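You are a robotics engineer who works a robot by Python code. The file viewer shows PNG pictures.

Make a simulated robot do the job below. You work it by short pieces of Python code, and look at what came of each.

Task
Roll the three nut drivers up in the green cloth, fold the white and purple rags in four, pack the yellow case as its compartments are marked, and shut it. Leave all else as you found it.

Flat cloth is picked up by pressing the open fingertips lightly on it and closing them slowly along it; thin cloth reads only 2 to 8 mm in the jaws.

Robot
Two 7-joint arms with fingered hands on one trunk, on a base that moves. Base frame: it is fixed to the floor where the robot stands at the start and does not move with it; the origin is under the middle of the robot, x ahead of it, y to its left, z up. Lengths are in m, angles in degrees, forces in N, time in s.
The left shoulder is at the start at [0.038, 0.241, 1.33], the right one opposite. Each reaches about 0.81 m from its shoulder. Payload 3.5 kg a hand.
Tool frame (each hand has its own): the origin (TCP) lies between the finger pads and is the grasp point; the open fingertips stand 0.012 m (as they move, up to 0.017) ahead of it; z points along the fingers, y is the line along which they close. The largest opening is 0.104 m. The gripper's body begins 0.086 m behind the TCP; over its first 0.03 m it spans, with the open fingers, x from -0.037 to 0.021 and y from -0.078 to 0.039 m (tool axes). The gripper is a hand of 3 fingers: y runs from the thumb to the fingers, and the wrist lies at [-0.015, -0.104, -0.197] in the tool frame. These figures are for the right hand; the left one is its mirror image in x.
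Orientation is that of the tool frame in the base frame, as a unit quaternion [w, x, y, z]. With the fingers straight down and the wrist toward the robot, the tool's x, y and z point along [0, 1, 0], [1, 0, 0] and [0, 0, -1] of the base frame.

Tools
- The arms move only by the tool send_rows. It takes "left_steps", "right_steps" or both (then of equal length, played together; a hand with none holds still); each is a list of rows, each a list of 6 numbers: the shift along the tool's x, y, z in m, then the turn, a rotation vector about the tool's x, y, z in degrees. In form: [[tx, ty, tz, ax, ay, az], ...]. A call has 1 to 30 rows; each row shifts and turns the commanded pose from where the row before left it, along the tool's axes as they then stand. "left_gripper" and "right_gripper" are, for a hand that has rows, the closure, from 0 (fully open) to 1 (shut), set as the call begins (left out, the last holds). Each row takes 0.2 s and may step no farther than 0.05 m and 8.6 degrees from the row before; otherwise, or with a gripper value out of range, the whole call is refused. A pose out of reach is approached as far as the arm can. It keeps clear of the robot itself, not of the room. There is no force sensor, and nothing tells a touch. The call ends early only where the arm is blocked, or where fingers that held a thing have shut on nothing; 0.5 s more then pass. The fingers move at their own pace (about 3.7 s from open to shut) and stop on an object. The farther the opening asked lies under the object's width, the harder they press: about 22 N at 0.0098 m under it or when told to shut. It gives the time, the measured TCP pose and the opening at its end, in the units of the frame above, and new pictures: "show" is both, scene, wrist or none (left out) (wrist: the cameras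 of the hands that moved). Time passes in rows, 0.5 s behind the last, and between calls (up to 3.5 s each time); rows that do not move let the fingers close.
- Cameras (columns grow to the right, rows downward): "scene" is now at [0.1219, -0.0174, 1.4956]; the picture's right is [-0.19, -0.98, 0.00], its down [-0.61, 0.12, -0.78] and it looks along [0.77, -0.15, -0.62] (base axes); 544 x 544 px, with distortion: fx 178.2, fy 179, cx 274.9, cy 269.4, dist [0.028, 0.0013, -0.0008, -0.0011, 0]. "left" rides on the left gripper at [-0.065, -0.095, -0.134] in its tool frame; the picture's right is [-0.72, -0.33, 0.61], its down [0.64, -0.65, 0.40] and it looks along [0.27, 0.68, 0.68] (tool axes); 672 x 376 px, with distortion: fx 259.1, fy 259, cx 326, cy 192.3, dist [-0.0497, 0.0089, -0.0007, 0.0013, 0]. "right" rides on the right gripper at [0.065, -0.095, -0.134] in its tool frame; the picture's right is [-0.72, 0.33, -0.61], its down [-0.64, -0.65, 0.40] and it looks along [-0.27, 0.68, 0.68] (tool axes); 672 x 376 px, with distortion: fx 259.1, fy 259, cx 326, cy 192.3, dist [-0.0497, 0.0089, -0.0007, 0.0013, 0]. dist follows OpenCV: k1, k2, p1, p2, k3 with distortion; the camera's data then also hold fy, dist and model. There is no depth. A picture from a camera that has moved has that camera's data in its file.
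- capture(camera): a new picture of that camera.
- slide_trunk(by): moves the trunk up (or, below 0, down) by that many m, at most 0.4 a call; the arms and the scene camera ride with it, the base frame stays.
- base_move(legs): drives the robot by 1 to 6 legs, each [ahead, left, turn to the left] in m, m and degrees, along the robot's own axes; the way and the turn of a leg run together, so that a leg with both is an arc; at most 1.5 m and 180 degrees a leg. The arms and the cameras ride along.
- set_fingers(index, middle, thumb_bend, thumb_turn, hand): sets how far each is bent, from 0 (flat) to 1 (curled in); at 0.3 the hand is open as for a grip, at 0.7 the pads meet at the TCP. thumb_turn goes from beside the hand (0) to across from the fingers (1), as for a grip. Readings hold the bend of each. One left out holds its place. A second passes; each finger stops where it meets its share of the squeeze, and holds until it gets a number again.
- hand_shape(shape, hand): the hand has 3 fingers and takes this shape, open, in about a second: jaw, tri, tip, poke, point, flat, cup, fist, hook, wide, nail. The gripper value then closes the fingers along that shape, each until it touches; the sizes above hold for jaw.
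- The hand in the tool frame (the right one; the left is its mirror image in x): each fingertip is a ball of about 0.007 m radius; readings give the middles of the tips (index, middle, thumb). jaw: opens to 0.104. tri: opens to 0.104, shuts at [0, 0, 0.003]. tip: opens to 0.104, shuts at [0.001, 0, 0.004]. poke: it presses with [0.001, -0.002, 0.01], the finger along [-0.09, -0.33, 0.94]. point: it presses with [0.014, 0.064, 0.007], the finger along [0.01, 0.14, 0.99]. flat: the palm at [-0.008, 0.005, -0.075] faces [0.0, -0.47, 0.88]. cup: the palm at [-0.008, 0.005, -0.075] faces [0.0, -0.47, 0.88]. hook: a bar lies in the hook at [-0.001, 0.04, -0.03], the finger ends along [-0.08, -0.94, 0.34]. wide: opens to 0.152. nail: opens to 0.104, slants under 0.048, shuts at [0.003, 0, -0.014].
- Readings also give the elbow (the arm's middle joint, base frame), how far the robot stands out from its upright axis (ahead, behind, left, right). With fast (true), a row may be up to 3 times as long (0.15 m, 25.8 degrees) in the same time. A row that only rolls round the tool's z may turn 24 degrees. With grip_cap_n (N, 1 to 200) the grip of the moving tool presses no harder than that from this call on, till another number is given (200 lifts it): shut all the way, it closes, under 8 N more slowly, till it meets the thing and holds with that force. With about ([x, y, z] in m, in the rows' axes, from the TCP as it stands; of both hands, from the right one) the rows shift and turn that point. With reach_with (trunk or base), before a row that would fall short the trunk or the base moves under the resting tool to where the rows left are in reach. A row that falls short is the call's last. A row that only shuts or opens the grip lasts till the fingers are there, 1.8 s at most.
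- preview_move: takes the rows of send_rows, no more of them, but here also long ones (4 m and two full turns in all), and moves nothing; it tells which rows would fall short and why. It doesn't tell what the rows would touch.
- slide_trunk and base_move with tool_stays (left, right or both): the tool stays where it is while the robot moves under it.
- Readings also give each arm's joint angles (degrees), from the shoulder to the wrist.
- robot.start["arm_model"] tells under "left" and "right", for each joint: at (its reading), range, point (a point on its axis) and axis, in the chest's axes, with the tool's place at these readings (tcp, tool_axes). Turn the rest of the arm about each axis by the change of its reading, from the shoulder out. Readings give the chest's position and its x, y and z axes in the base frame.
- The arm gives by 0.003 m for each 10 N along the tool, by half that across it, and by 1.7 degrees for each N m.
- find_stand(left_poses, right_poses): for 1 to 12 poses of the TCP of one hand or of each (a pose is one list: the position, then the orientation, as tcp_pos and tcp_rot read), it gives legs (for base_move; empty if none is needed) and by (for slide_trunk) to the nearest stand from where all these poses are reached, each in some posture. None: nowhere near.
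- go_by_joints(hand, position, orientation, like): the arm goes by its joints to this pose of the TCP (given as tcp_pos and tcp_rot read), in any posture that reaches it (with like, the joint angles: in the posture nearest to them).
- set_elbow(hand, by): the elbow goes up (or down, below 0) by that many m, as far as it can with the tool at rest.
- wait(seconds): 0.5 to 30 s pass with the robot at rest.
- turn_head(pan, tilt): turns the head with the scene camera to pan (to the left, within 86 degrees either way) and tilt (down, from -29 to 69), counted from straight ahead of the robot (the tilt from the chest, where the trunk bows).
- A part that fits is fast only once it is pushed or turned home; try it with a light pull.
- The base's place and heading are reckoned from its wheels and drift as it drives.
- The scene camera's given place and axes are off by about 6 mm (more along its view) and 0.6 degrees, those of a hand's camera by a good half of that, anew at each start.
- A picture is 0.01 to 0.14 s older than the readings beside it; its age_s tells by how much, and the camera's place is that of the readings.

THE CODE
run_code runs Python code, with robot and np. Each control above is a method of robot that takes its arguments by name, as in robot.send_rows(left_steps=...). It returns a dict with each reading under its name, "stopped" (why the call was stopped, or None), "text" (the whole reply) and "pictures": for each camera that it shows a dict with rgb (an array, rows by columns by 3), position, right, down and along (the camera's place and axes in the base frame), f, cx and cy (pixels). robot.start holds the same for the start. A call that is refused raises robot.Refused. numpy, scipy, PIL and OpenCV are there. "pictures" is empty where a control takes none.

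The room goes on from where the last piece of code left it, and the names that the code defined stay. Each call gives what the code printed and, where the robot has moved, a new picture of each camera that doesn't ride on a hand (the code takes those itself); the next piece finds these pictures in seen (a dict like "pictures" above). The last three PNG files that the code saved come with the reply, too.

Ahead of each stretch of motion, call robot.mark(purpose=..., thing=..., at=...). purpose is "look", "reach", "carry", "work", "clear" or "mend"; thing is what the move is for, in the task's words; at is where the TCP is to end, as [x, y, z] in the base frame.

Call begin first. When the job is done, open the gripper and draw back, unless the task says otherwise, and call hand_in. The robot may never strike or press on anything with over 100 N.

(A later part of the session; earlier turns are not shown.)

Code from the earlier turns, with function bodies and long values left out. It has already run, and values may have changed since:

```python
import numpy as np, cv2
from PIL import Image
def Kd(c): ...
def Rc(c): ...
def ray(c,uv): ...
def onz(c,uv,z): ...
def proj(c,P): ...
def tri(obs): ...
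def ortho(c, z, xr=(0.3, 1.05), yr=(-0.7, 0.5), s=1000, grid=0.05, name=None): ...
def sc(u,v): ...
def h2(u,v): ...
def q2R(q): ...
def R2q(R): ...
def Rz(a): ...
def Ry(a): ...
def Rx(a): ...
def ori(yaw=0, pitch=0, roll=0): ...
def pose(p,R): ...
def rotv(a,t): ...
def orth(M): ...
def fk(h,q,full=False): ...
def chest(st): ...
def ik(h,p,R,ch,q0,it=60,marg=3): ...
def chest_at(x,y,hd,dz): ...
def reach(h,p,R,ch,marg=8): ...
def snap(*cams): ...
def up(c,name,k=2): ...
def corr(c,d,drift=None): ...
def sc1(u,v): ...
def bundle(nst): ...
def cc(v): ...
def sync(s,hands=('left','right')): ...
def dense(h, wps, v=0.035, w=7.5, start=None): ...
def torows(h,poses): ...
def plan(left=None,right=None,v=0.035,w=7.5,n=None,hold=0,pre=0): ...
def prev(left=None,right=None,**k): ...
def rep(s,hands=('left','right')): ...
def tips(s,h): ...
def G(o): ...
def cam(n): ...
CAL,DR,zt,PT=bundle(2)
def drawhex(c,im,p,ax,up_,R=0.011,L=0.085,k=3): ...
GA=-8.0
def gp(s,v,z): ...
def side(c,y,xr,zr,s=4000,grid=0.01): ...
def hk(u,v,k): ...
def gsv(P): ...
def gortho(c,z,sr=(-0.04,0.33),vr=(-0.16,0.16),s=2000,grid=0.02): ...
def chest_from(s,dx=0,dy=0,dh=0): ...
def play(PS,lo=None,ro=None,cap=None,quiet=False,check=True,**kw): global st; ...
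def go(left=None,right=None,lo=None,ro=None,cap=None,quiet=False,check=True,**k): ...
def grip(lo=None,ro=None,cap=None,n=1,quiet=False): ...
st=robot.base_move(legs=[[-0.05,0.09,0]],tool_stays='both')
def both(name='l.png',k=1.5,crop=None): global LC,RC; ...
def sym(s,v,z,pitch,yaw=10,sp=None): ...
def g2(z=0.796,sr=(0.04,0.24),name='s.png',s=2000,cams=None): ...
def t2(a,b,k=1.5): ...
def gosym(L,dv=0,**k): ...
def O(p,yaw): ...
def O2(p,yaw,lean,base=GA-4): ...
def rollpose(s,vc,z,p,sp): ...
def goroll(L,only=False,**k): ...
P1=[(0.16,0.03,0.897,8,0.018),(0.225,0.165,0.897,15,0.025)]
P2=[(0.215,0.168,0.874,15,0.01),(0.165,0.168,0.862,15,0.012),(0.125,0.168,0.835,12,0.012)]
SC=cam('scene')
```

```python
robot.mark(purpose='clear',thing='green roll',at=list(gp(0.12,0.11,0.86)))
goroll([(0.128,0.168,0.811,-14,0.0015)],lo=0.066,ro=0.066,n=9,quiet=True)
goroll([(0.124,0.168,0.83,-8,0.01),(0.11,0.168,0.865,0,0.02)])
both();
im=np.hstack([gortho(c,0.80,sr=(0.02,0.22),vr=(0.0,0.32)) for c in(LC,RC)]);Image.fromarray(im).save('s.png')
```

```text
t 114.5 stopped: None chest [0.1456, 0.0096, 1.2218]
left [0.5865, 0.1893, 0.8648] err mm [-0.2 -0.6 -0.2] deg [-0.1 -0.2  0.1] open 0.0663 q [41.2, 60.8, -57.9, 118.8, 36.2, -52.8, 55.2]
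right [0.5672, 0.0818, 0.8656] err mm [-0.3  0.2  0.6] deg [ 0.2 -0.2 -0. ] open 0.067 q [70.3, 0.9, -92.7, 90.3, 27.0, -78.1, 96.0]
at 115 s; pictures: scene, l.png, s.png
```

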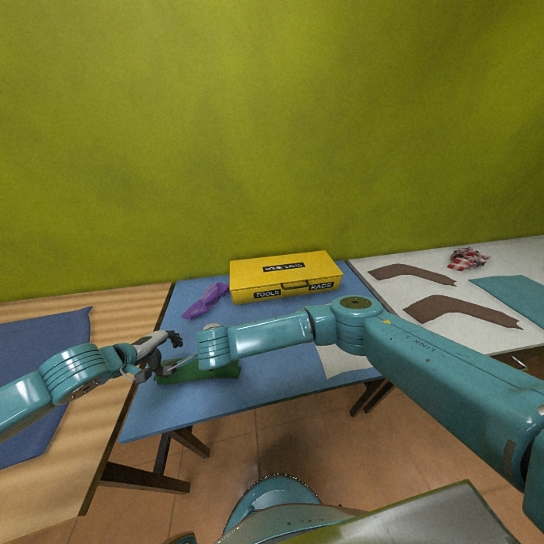

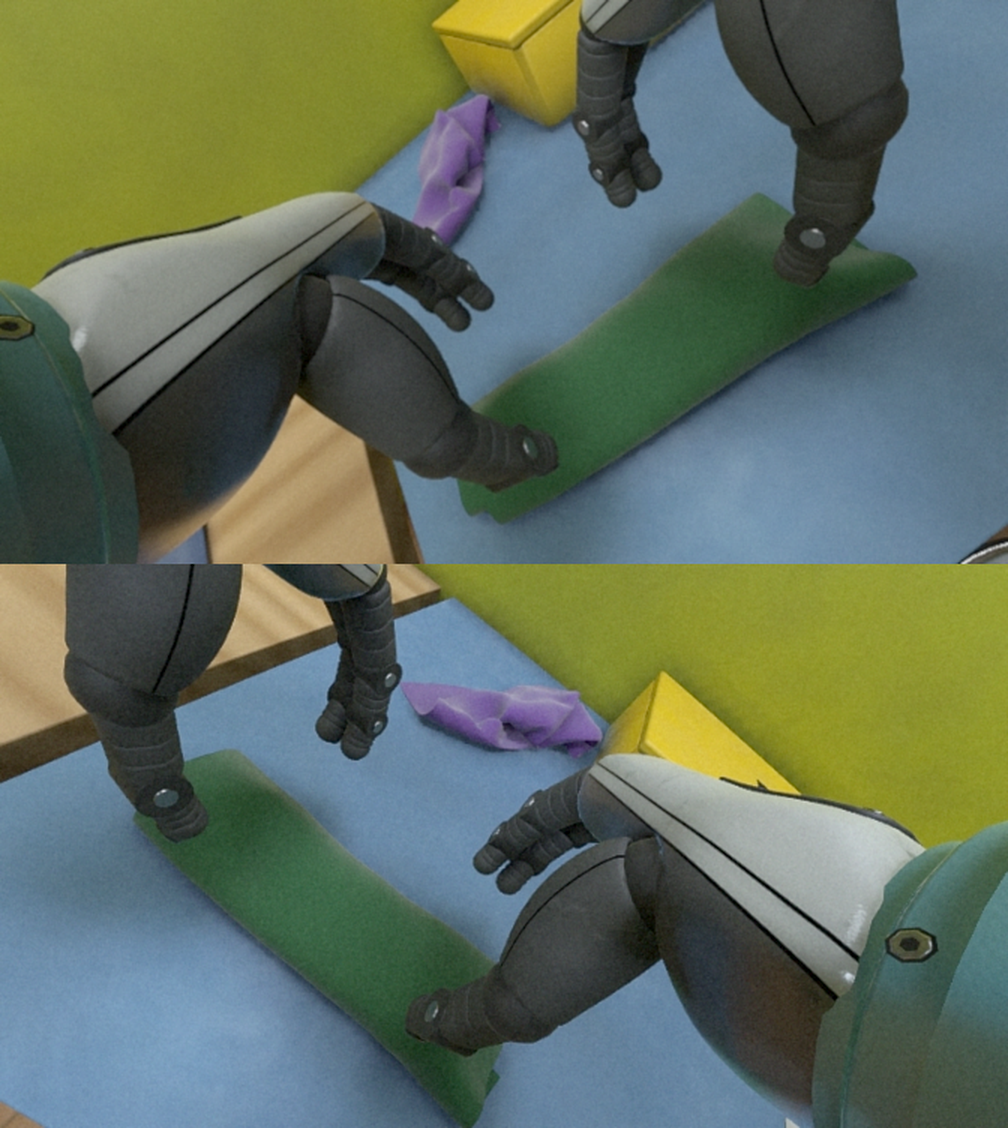

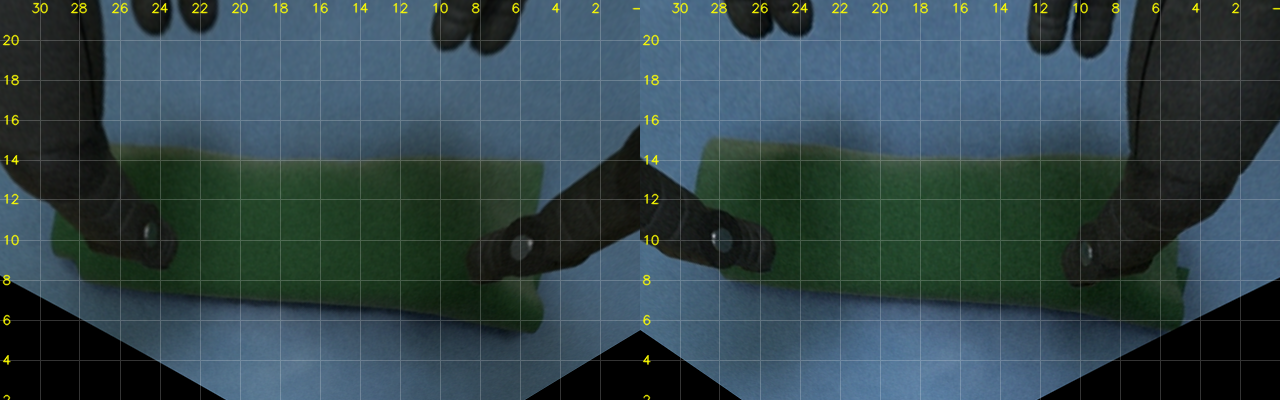

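```python
robot.mark(purpose='reach',thing='white rag',at=list(gp(0.033,-0.456,0.792)))
st=robot.base_move(legs=[[-0.01,-0.335,0]]);sync(st);rep(st);print(st['robot x, y, heading'],st['left_elbow'],st['right_elbow'])
both()
SC=cam('scene');Image.fromarray(gortho(SC,0.784,sr=(-0.04,0.36),vr=(-0.56,0.32),s=1400)).save('s.png')
c=RC['rgb'];print(proj(RC,gp(0.10,0.05,0.80)))
```

```text
t 117.0 stopped: None chest [0.099, -0.3164, 1.2218]
left [0.5394, -0.1349, 0.8655] err mm [0. 0. 0.] deg [0. 0. 0.] open 0.0663 q [41.3, 60.8, -57.9, 118.7, 36.4, -52.9, 55.0]
right [0.5202, -0.2426, 0.8656] err mm [0. 0. 0.] deg [0. 0. 0.] open 0.067 q [70.2, 0.9, -92.7, 90.3, 26.9, -78.1, 96.0]
[0.0551, -0.3129, -5.9] [0.277, 0.16, 1.09] [0.365, -0.562, 1.084]
[[12.7895 76.4162]]
at 117 s; pictures: scene, l.png, s.png
```

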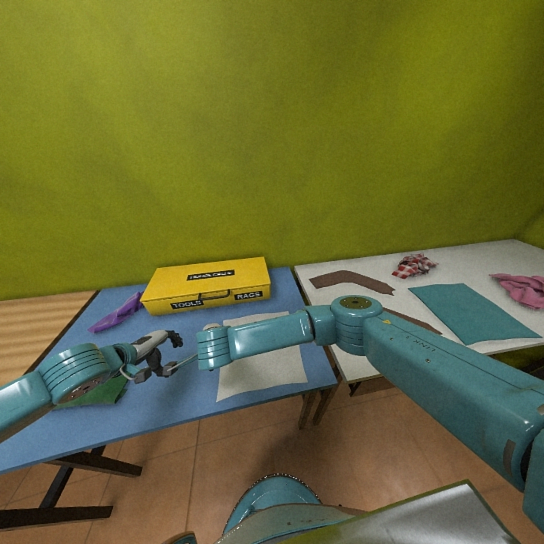

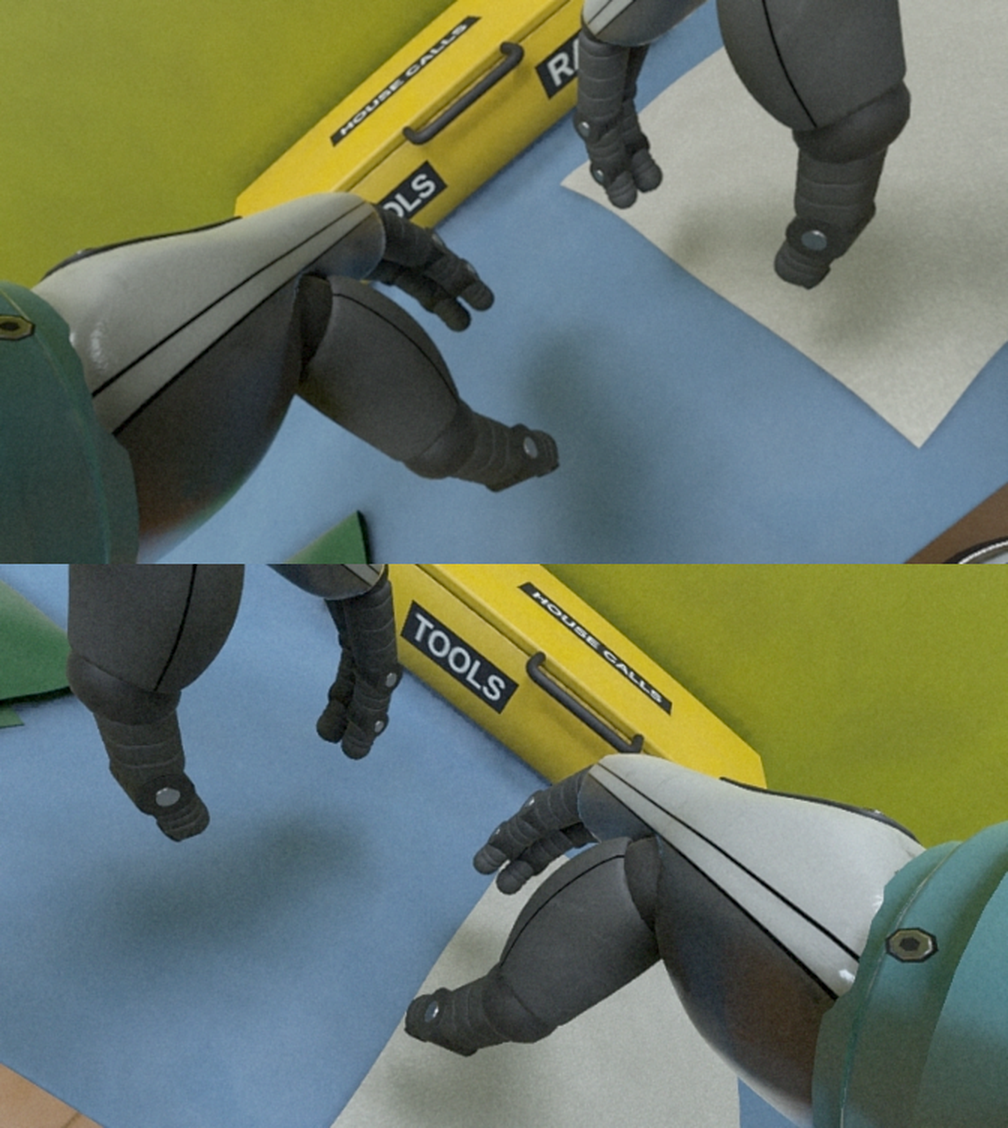

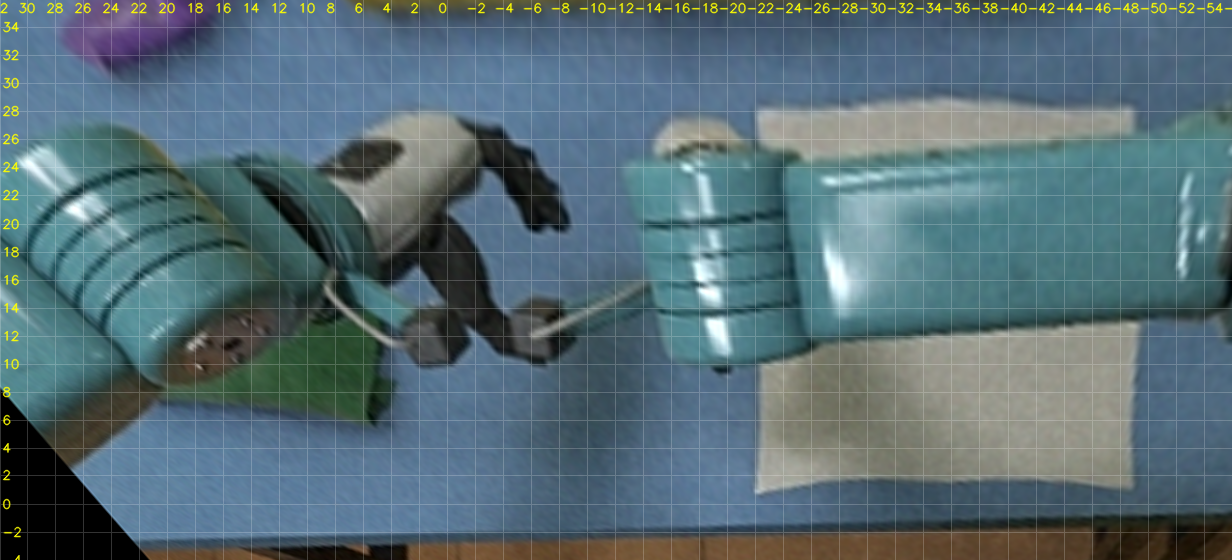

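```python
Image.fromarray(SC['rgb'][360:420,50:140]).resize((900,600),Image.LANCZOS).save('r.png')
go([(gp(0.036,-0.258,0.825),O(2,-5),0.025)],[(gp(0.038,-0.452,0.825),O(2,5),0.03)],lo=0.028,ro=0.028)
both()
def g2(z=0.784,sr=(-0.02,0.32),vr=(-0.52,-0.2),name='s.png',s=2000,cams=None):
    im=np.hstack([gortho(c,z,sr=sr,vr=vr,s=s) for c in (cams or(LC,RC))]);Image.fromarray(np.clip((im/255.)**0.85*265,0,255).astype(np.uint8)).save(name)
g2()
```

```text
t 119.3 stopped: None chest [0.0991, -0.316, 1.2222]
left [0.4448, -0.276, 0.8246] err mm [ 0.3 -0.2 -0.4] deg [-0.  -0.   0.2] open 0.0276 q [35.7, 30.9, -71.8, 124.2, 1.0, -88.0, 69.0]
right [0.4193, -0.4681, 0.8252] err mm [-0.2  0.1  0.2] deg [ 0.1  0.  -0.1] open 0.0289 q [67.3, 39.0, -106.6, 128.6, 10.4, -84.3, 100.1]
at 119 s; pictures: scene, r.png, l.png, s.png
```

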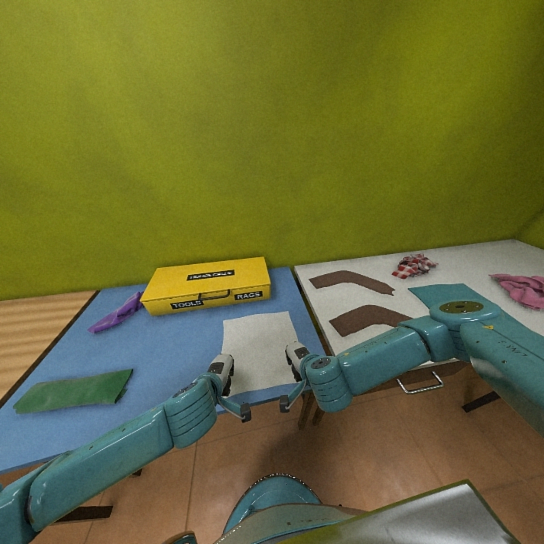

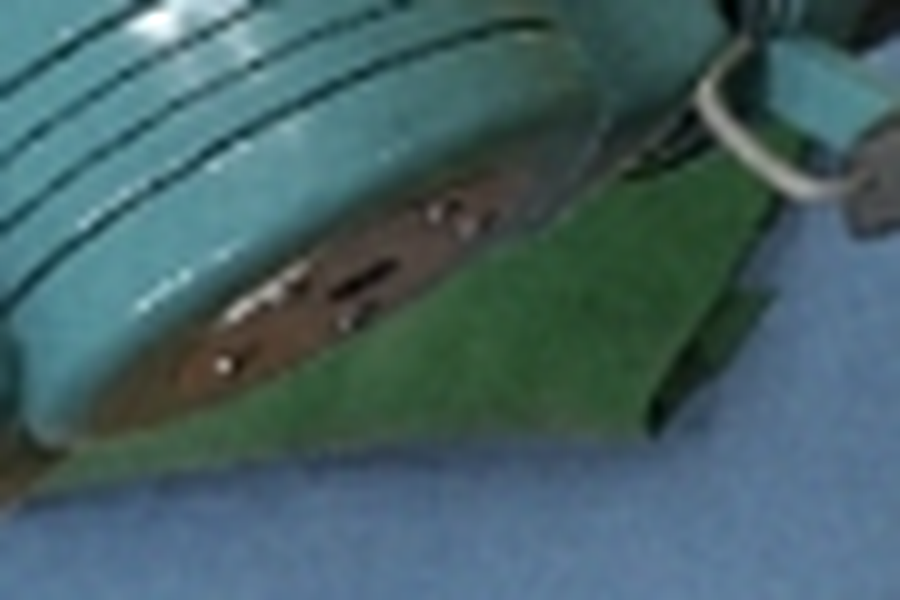

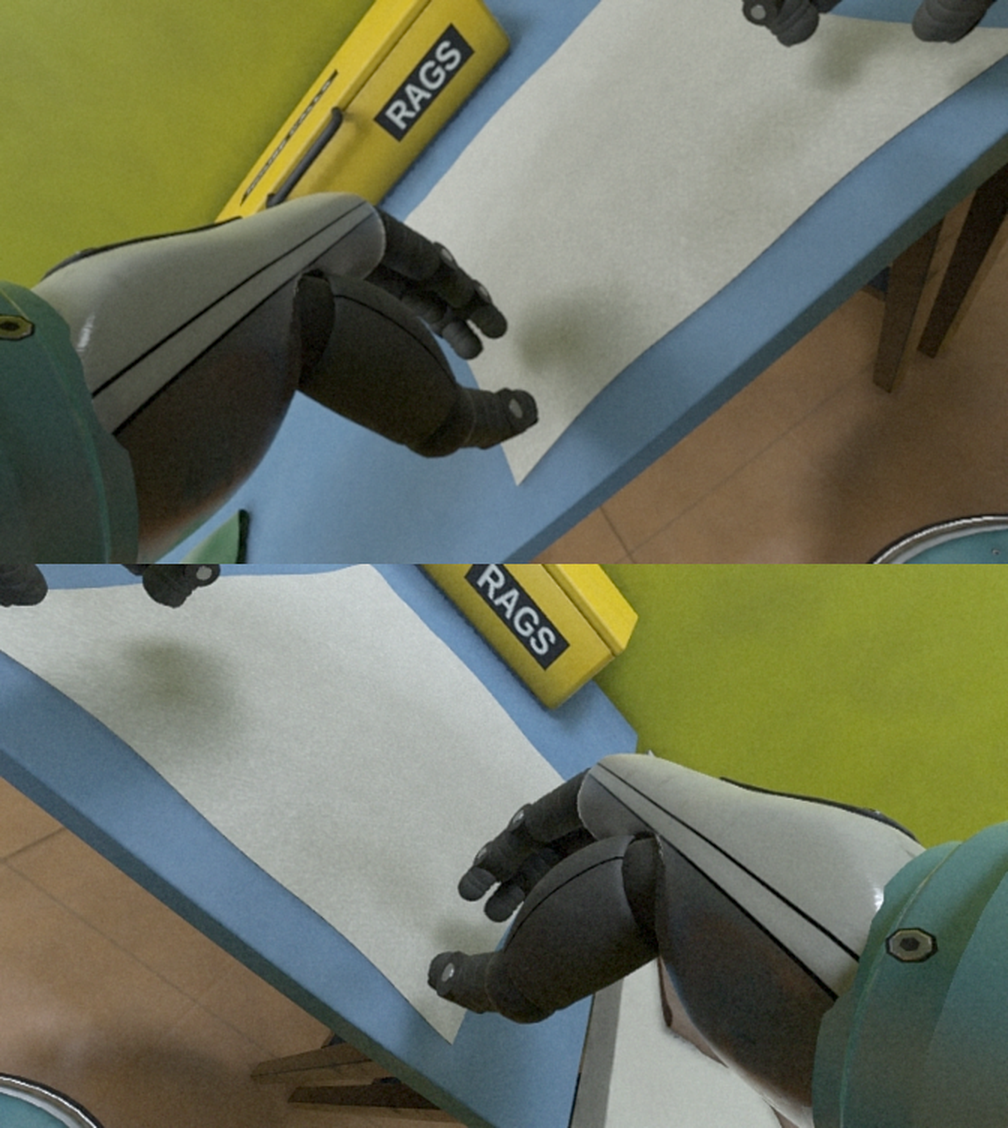

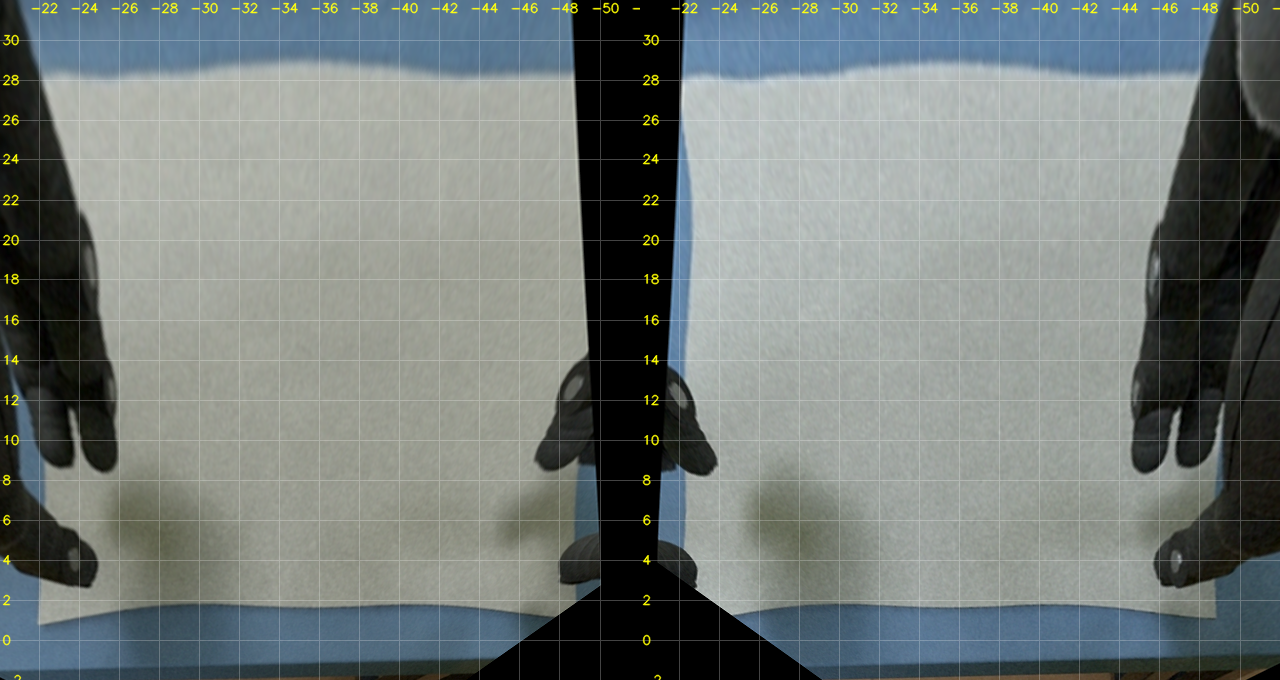

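```python
def ptips(hs=('left','right')): print([np.r_[gsv(t),t[2]].round(4).tolist() for h in hs for t in tips(st,h)])
go([(gp(0.036,-0.257,0.802),O(1.5,-5),0.012),(gp(0.036,-0.257,0.7907),None,0.004)],[(gp(0.0368,-0.452,0.802),O(1.5,5),0.012),(gp(0.0368,-0.452,0.7907),None,0.004)])
ptips()
robot.mark(purpose='work',thing='white rag, first fold',at=list(gp(0.247,-0.257,0.805)))
go([(gp(0.046,-0.258,0.7907),None)],[(gp(0.0468,-0.451,0.7907),None)],n=5,hold=3,lo=0,ro=0,cap=12)
ptips();both()
```

```text
t 120.6 stopped: None chest [0.0981, -0.3164, 1.2225]
left [0.445, -0.2758, 0.7927] err mm [ 0.3 -1.   2. ] deg [ 0.  -0.1  0.1] open 0.0278 q [33.4, 30.8, -72.7, 119.0, -1.4, -82.3, 69.7]
right [0.418, -0.468, 0.7926] err mm [-0.3  0.   1.9] deg [ 0.2 -0.1 -0.1] open 0.029 q [63.5, 37.9, -107.6, 123.2, 6.9, -80.5, 100.9]
[[0.0576, -0.2652, 0.7897], [0.0591, -0.2494, 0.7897], [0.014, -0.2561, 0.7889], [0.0569, -0.4443, 0.7893], [0.0594, -0.4606, 0.7897], [0.0149, -0.4539, 0.7889]]
t 122.7 stopped: None chest [0.0984, -0.3163, 1.2215]
left [0.4553, -0.2781, 0.7923] err mm [ 0.9 -0.9  1.6] deg [-0.2 -0.3  0.1] open 0.0 q [34.3, 30.2, -72.0, 117.4, -0.4, -81.5, 69.0]
right [0.4282, -0.4677, 0.793] err mm [-0.2  0.7  2.3] deg [ 0.3 -0.1 -0.1] open 0.0 q [65.4, 37.4, -108.0, 121.9, 8.5, -79.1, 101.0]
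[[0.0487, -0.2643, 0.7892], [0.0517, -0.2484, 0.7882], [0.0413, -0.2579, 0.7891], [0.0484, -0.4442, 0.7895], [0.0478, -0.4614, 0.7886], [0.0402, -0.4516, 0.7881]]
at 123 s; pictures: scene, l.png
```

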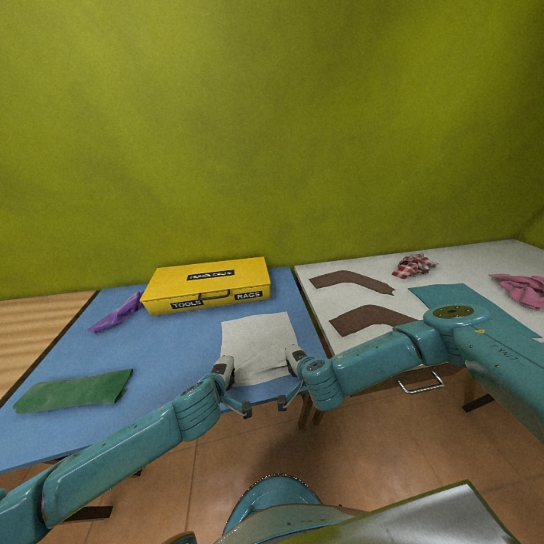

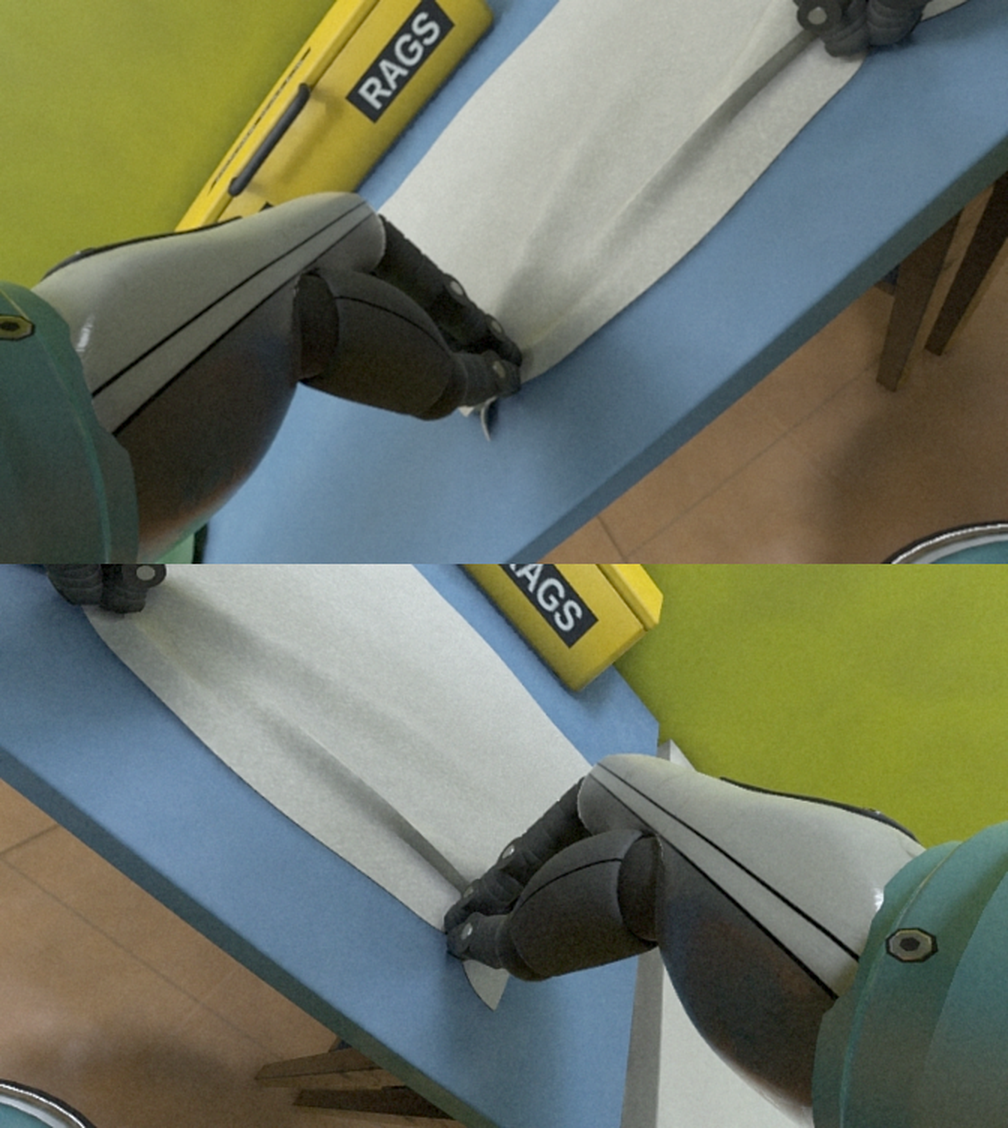

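```python
go([(gp(0.05,-0.258,0.808),None,0.008),(gp(0.085,-0.258,0.85),O(-8,-5),0.015)],[(gp(0.051,-0.451,0.808),None,0.008),(gp(0.085,-0.451,0.85),O(-8,5),0.015)])
both();g2()
```

```text
t 125.7 stopped: None chest [0.0988, -0.3164, 1.2225]
left [0.4937, -0.2818, 0.8489] err mm [ 0.6  0.8 -1.1] deg [0.  0.  0.1] open 0.0 q [45.0, 26.8, -63.5, 114.0, 22.0, -90.1, 60.6]
right [0.4661, -0.4741, 0.8496] err mm [-0.1 -0.4 -0.4] deg [-0.2 -0.1 -0.1] open 0.0 q [75.2, 38.7, -99.2, 119.2, 34.3, -76.1, 88.3]
at 126 s; pictures: scene, l.png, s.png
```

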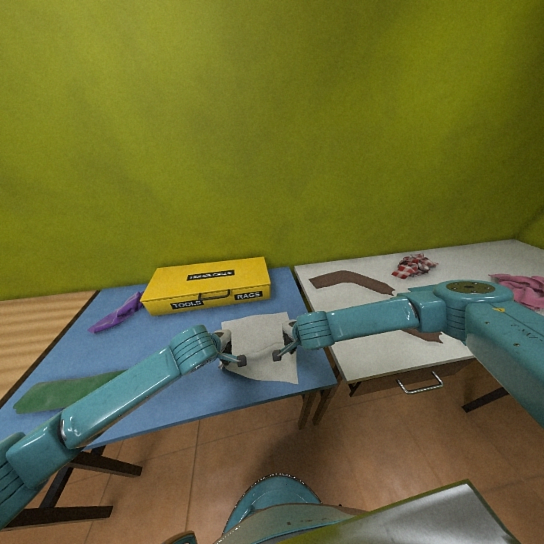

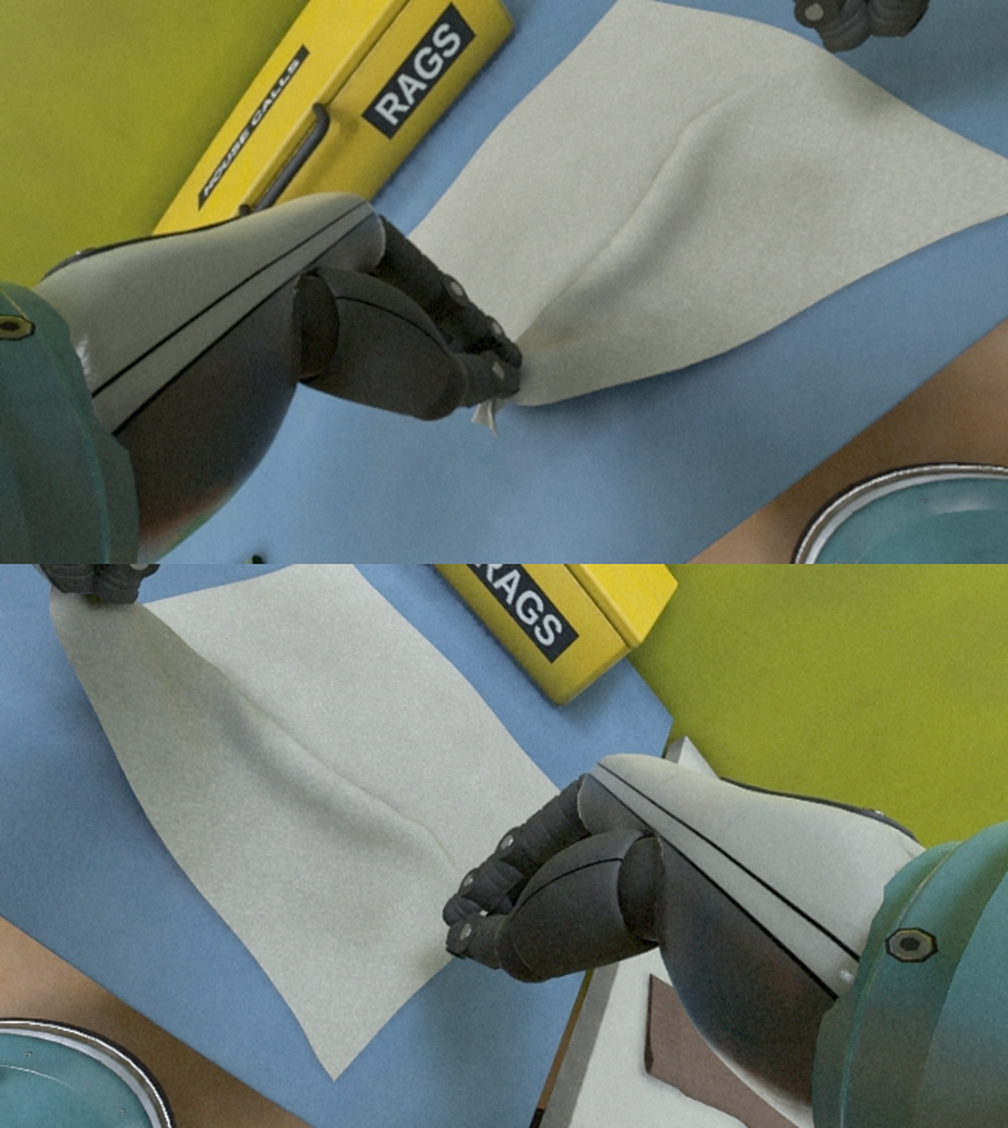

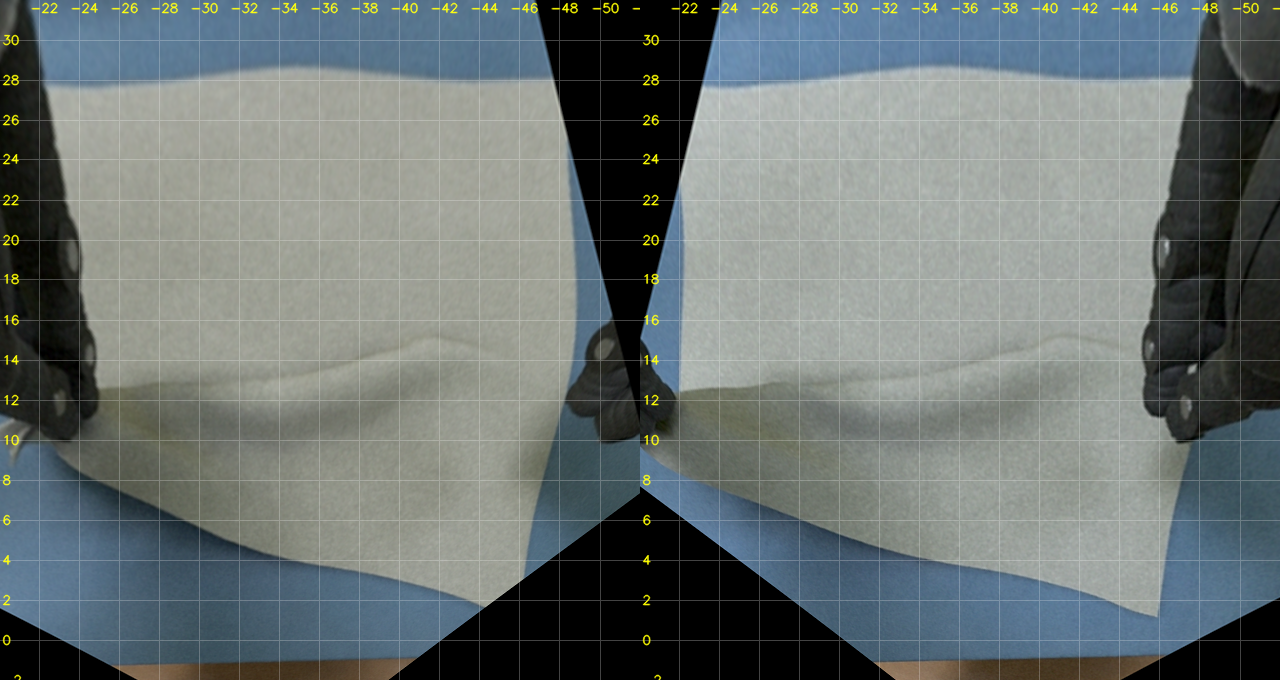

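```python
robot.mark(purpose='mend',thing='white rag, right corner',at=list(gp(0.043,-0.427,0.789)))
go(right=[(gp(0.05,-0.43,0.825),O(0,-5),0.01),(gp(0.0435,-0.427,0.802),None,0.01),(gp(0.0435,-0.427,0.7888),None,0.004)],ro=0.03)
ptips(['right']);both('r.png')
go(right=[(gp(0.050,-0.4275,0.7888),None)],n=3,ro=0.013,cap=15)
ptips(['right']);both()
```

```text
t 128.6 stopped: None chest [0.0986, -0.3165, 1.2216]
right [0.4292, -0.4443, 0.792] err mm [ 0.8 -0.1  3.2] deg [-0.  -0.3  0. ] open 0.0312 q [64.7, 29.2, -106.5, 118.2, 13.4, -89.1, 109.1]
[[0.065, -0.4226, 0.7887], [0.0651, -0.4404, 0.7874], [0.0209, -0.4258, 0.789]]
t 129.7 stopped: None chest [0.0985, -0.3163, 1.2215]
right [0.4339, -0.4447, 0.7922] err mm [-0.9  0.9  3.4] deg [0.2 0.3 0.2] open 0.0179 q [65.1, 29.4, -105.9, 117.5, 14.6, -87.7, 108.2]
[[0.0638, -0.4225, 0.7891], [0.0626, -0.4393, 0.7892], [0.0315, -0.4259, 0.7886]]
at 130 s; pictures: scene, r.png, l.png
```

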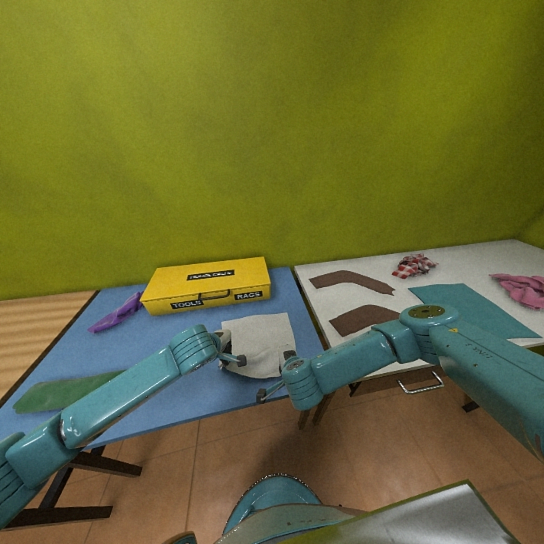

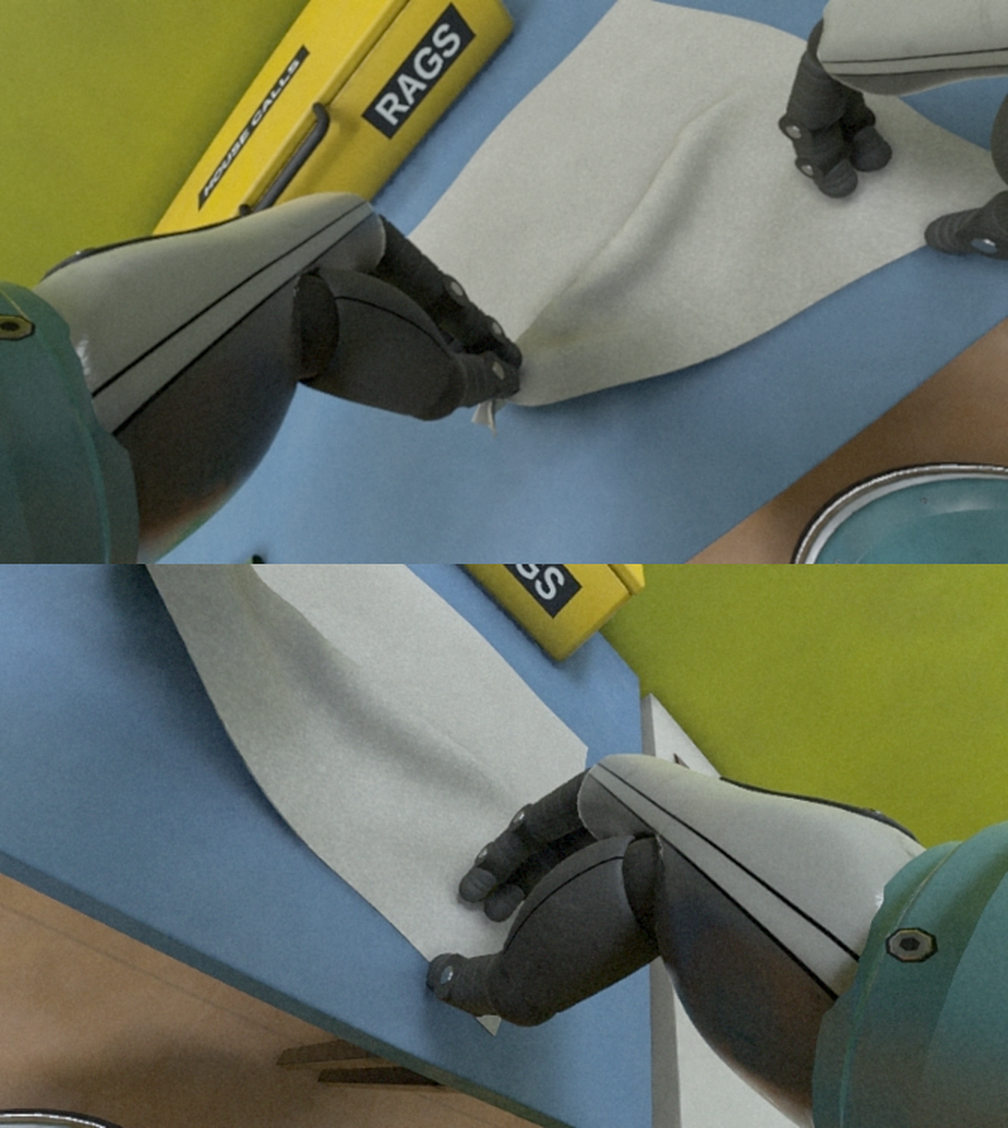

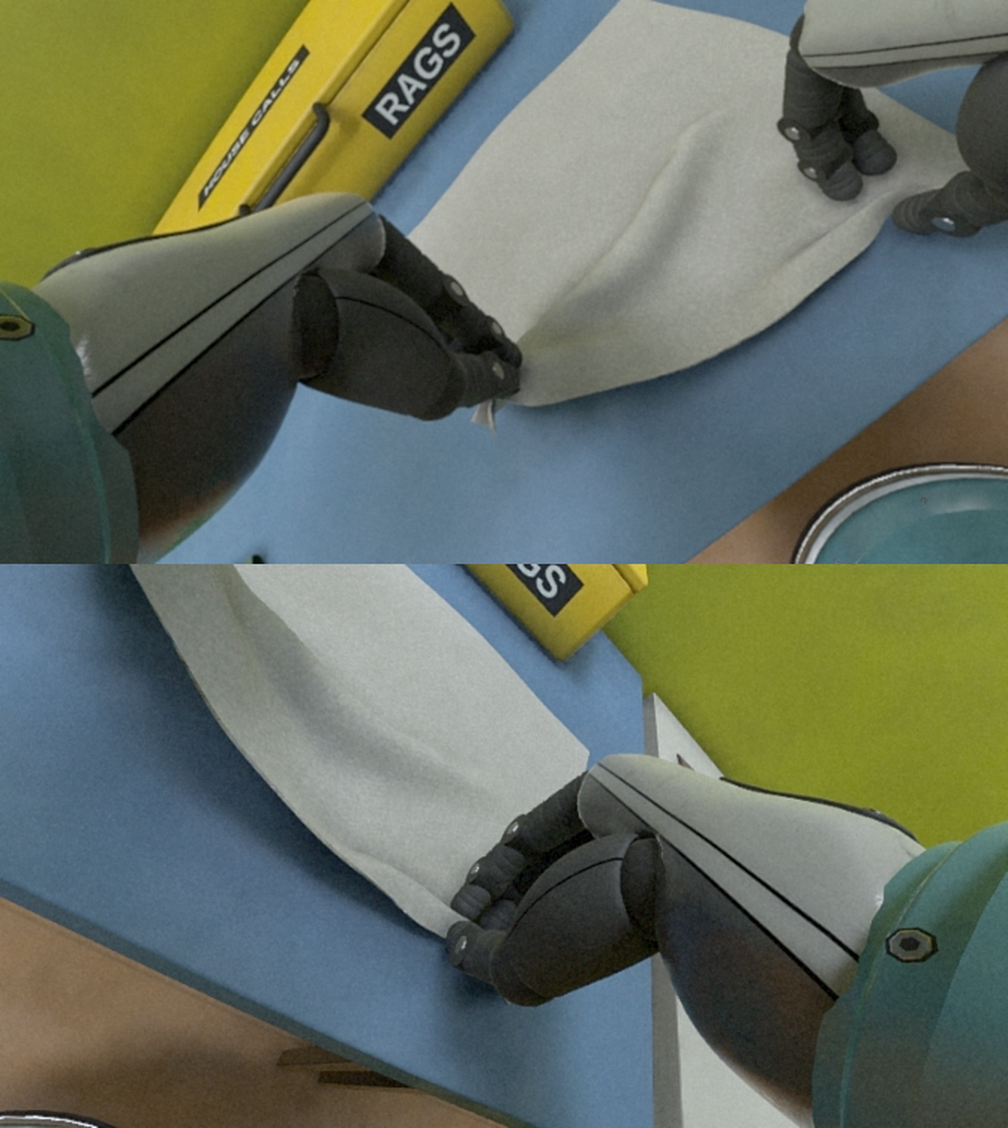

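```python
go(right=[(gp(0.055,-0.428,0.7898),None)],n=3,hold=2,ro=0,cap=15,quiet=True)
robot.mark(purpose='work',thing='white rag, first fold',at=list(gp(0.247,-0.257,0.805)))
go([(gp(0.09,-0.258,0.853),None,0.001),(gp(0.14,-0.258,0.875),O(-18,-5),0.018)],[(gp(0.058,-0.43,0.808),None,0.008),(gp(0.088,-0.443,0.85),O(-8,0),0.018),(gp(0.14,-0.451,0.875),O(-18,5),0.018)])
both();g2()
```

```text
t 134.2 stopped: None chest [0.0986, -0.3163, 1.2223]
left [0.5482, -0.29, 0.874] err mm [ 0.7  0.3 -1. ] deg [0.1 0.2 0.2] open 0.0 q [54.7, 19.6, -57.4, 95.2, 37.1, -92.5, 49.8]
right [0.5205, -0.4816, 0.8754] err mm [-0.2 -0.2  0.4] deg [ 0.1 -0.2 -0.2] open 0.002 q [80.8, 34.8, -93.3, 102.0, 56.8, -72.1, 70.8]
at 135 s; pictures: scene, l.png, s.png
```

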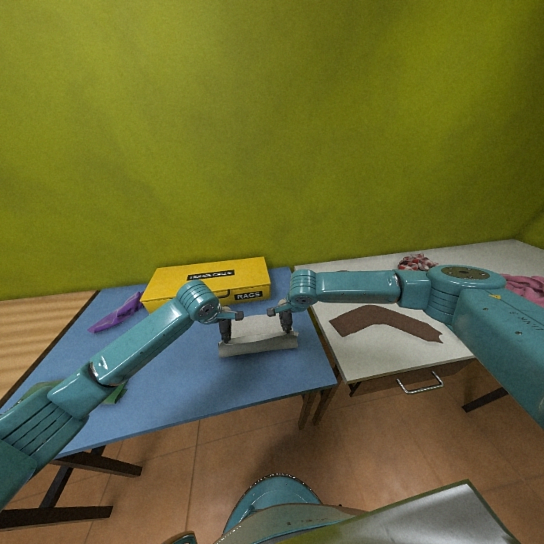

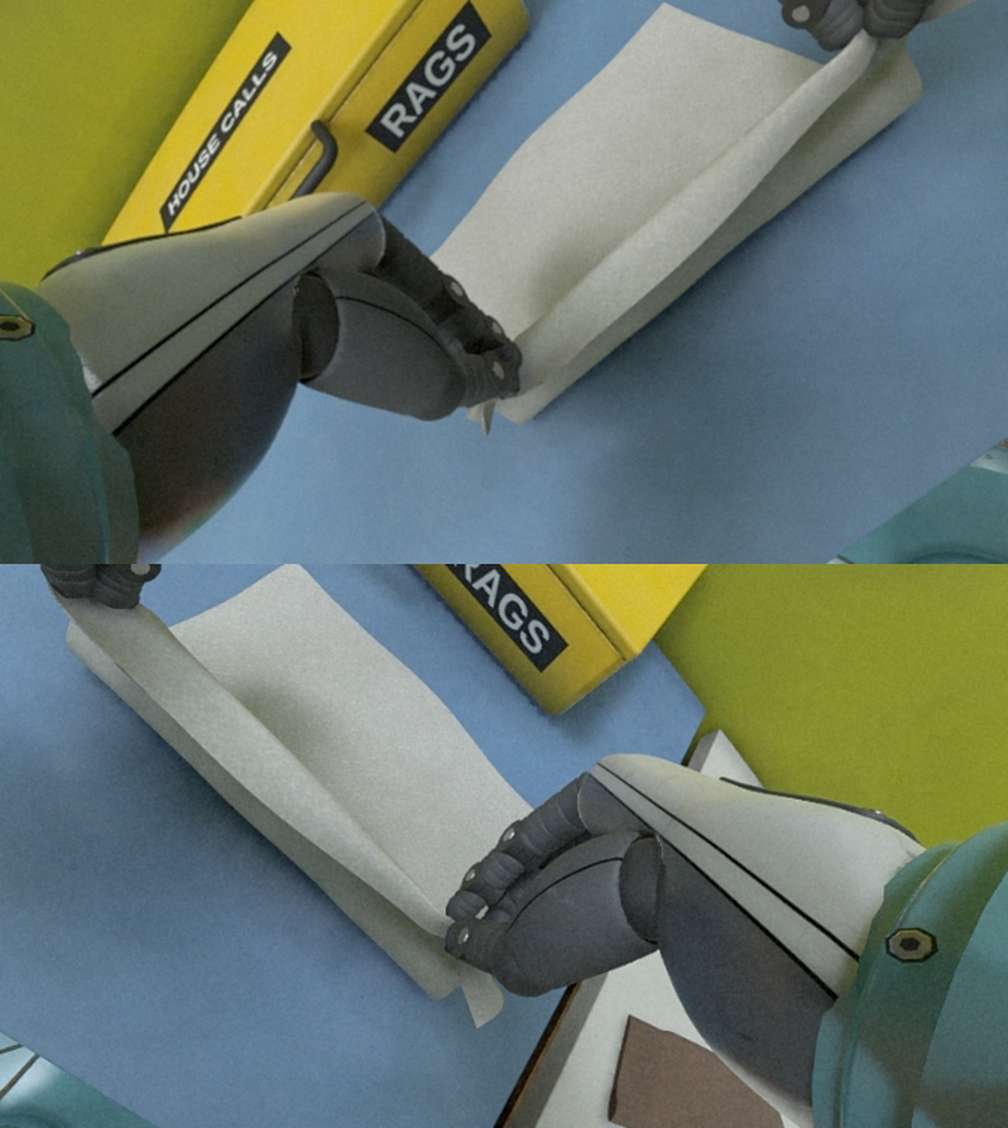

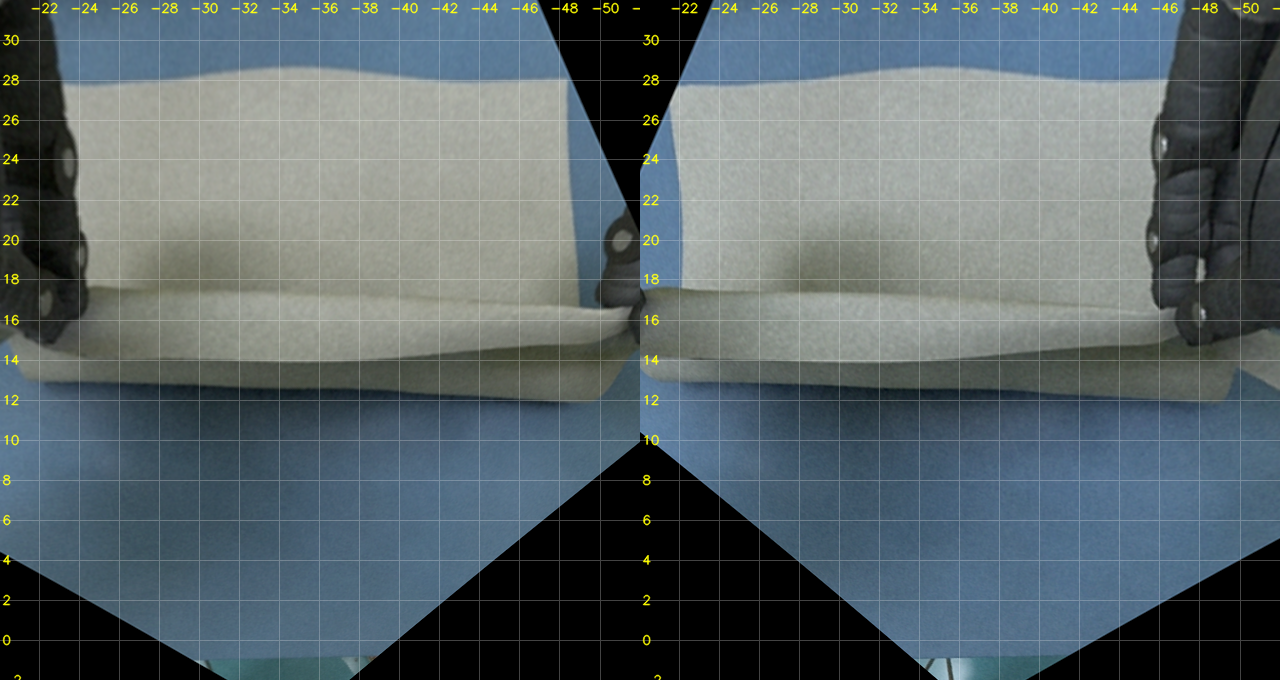

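```python
def tg(obs):
    P,e=tri(obs);print(np.r_[gsv(P),P[2]].round(4),e);return P
tg([(cc('R0'),h2(628,190)),(cc('L0'),h2(882,42)),(cc('L1'),h2(783,114))])
tg([(cc('R0'),h2(634,178)),(cc('L0'),h2(868,35)),(cc('L1'),h2(762,103))])
tg([(cc('R0'),h2(695,264)),(cc('R1'),h2(640,85)),(LC,hk(329,152,1.5))])
tg([(cc('R0'),h2(704,256)),(cc('R1'),h2(655,73)),(LC,hk(317,126,1.5))])
for k in('cT','cTR','cRL','cRR','cB'):print(k,np.r_[gsv(PT[k]),PT[k][2]])
```

```text
[ 0.3369 -0.1493  0.8707] [0.0006, 0.001, 0.0007]
[ 0.3478 -0.1441  0.8797] [0.0011, 0.0006, 0.001]
[ 0.3211 -0.2541  0.8825] [0.0014, 0.0028, 0.0021]
[ 0.3528 -0.255   0.8799] [0.0005, 0.0008, 0.0004]
cT [0.3519 0.0682 0.8799]
cTR [ 0.3621 -0.4276  0.883 ]
cRL [0.5587 0.0752 0.88  ]
cRR [ 0.5641 -0.4223  0.8836]
cB [0.3529 0.0646 0.7876]
at 135 s; pictures: none, as the robot has not moved
```

```python
go([(gp(0.20,-0.257,0.85),O(-18,-5),0.018),(gp(0.24,-0.256,0.804),O(-15,-5),0.012)],[(gp(0.204,-0.45,0.85),O(-18,5),0.018),(gp(0.248,-0.449,0.804),O(-15,5),0.012)])
both();g2(z=0.788,sr=(0.1,0.34))
```

```text
t 137.0 stopped: None chest [0.0991, -0.3165, 1.2213]
left [0.6473, -0.3018, 0.8033] err mm [ 0.5  0.4 -0.7] deg [-0.1  0.1  0.2] open 0.0 q [59.1, 7.9, -57.8, 57.7, 34.5, -69.4, 35.0]
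right [0.6279, -0.4954, 0.8034] err mm [ 0.  -1.  -0.6] deg [ 0.1  0.1 -0.4] open 0.002 q [75.5, 19.8, -93.0, 63.2, 59.6, -56.2, 51.2]
at 137 s; pictures: scene, l.png, s.png
```

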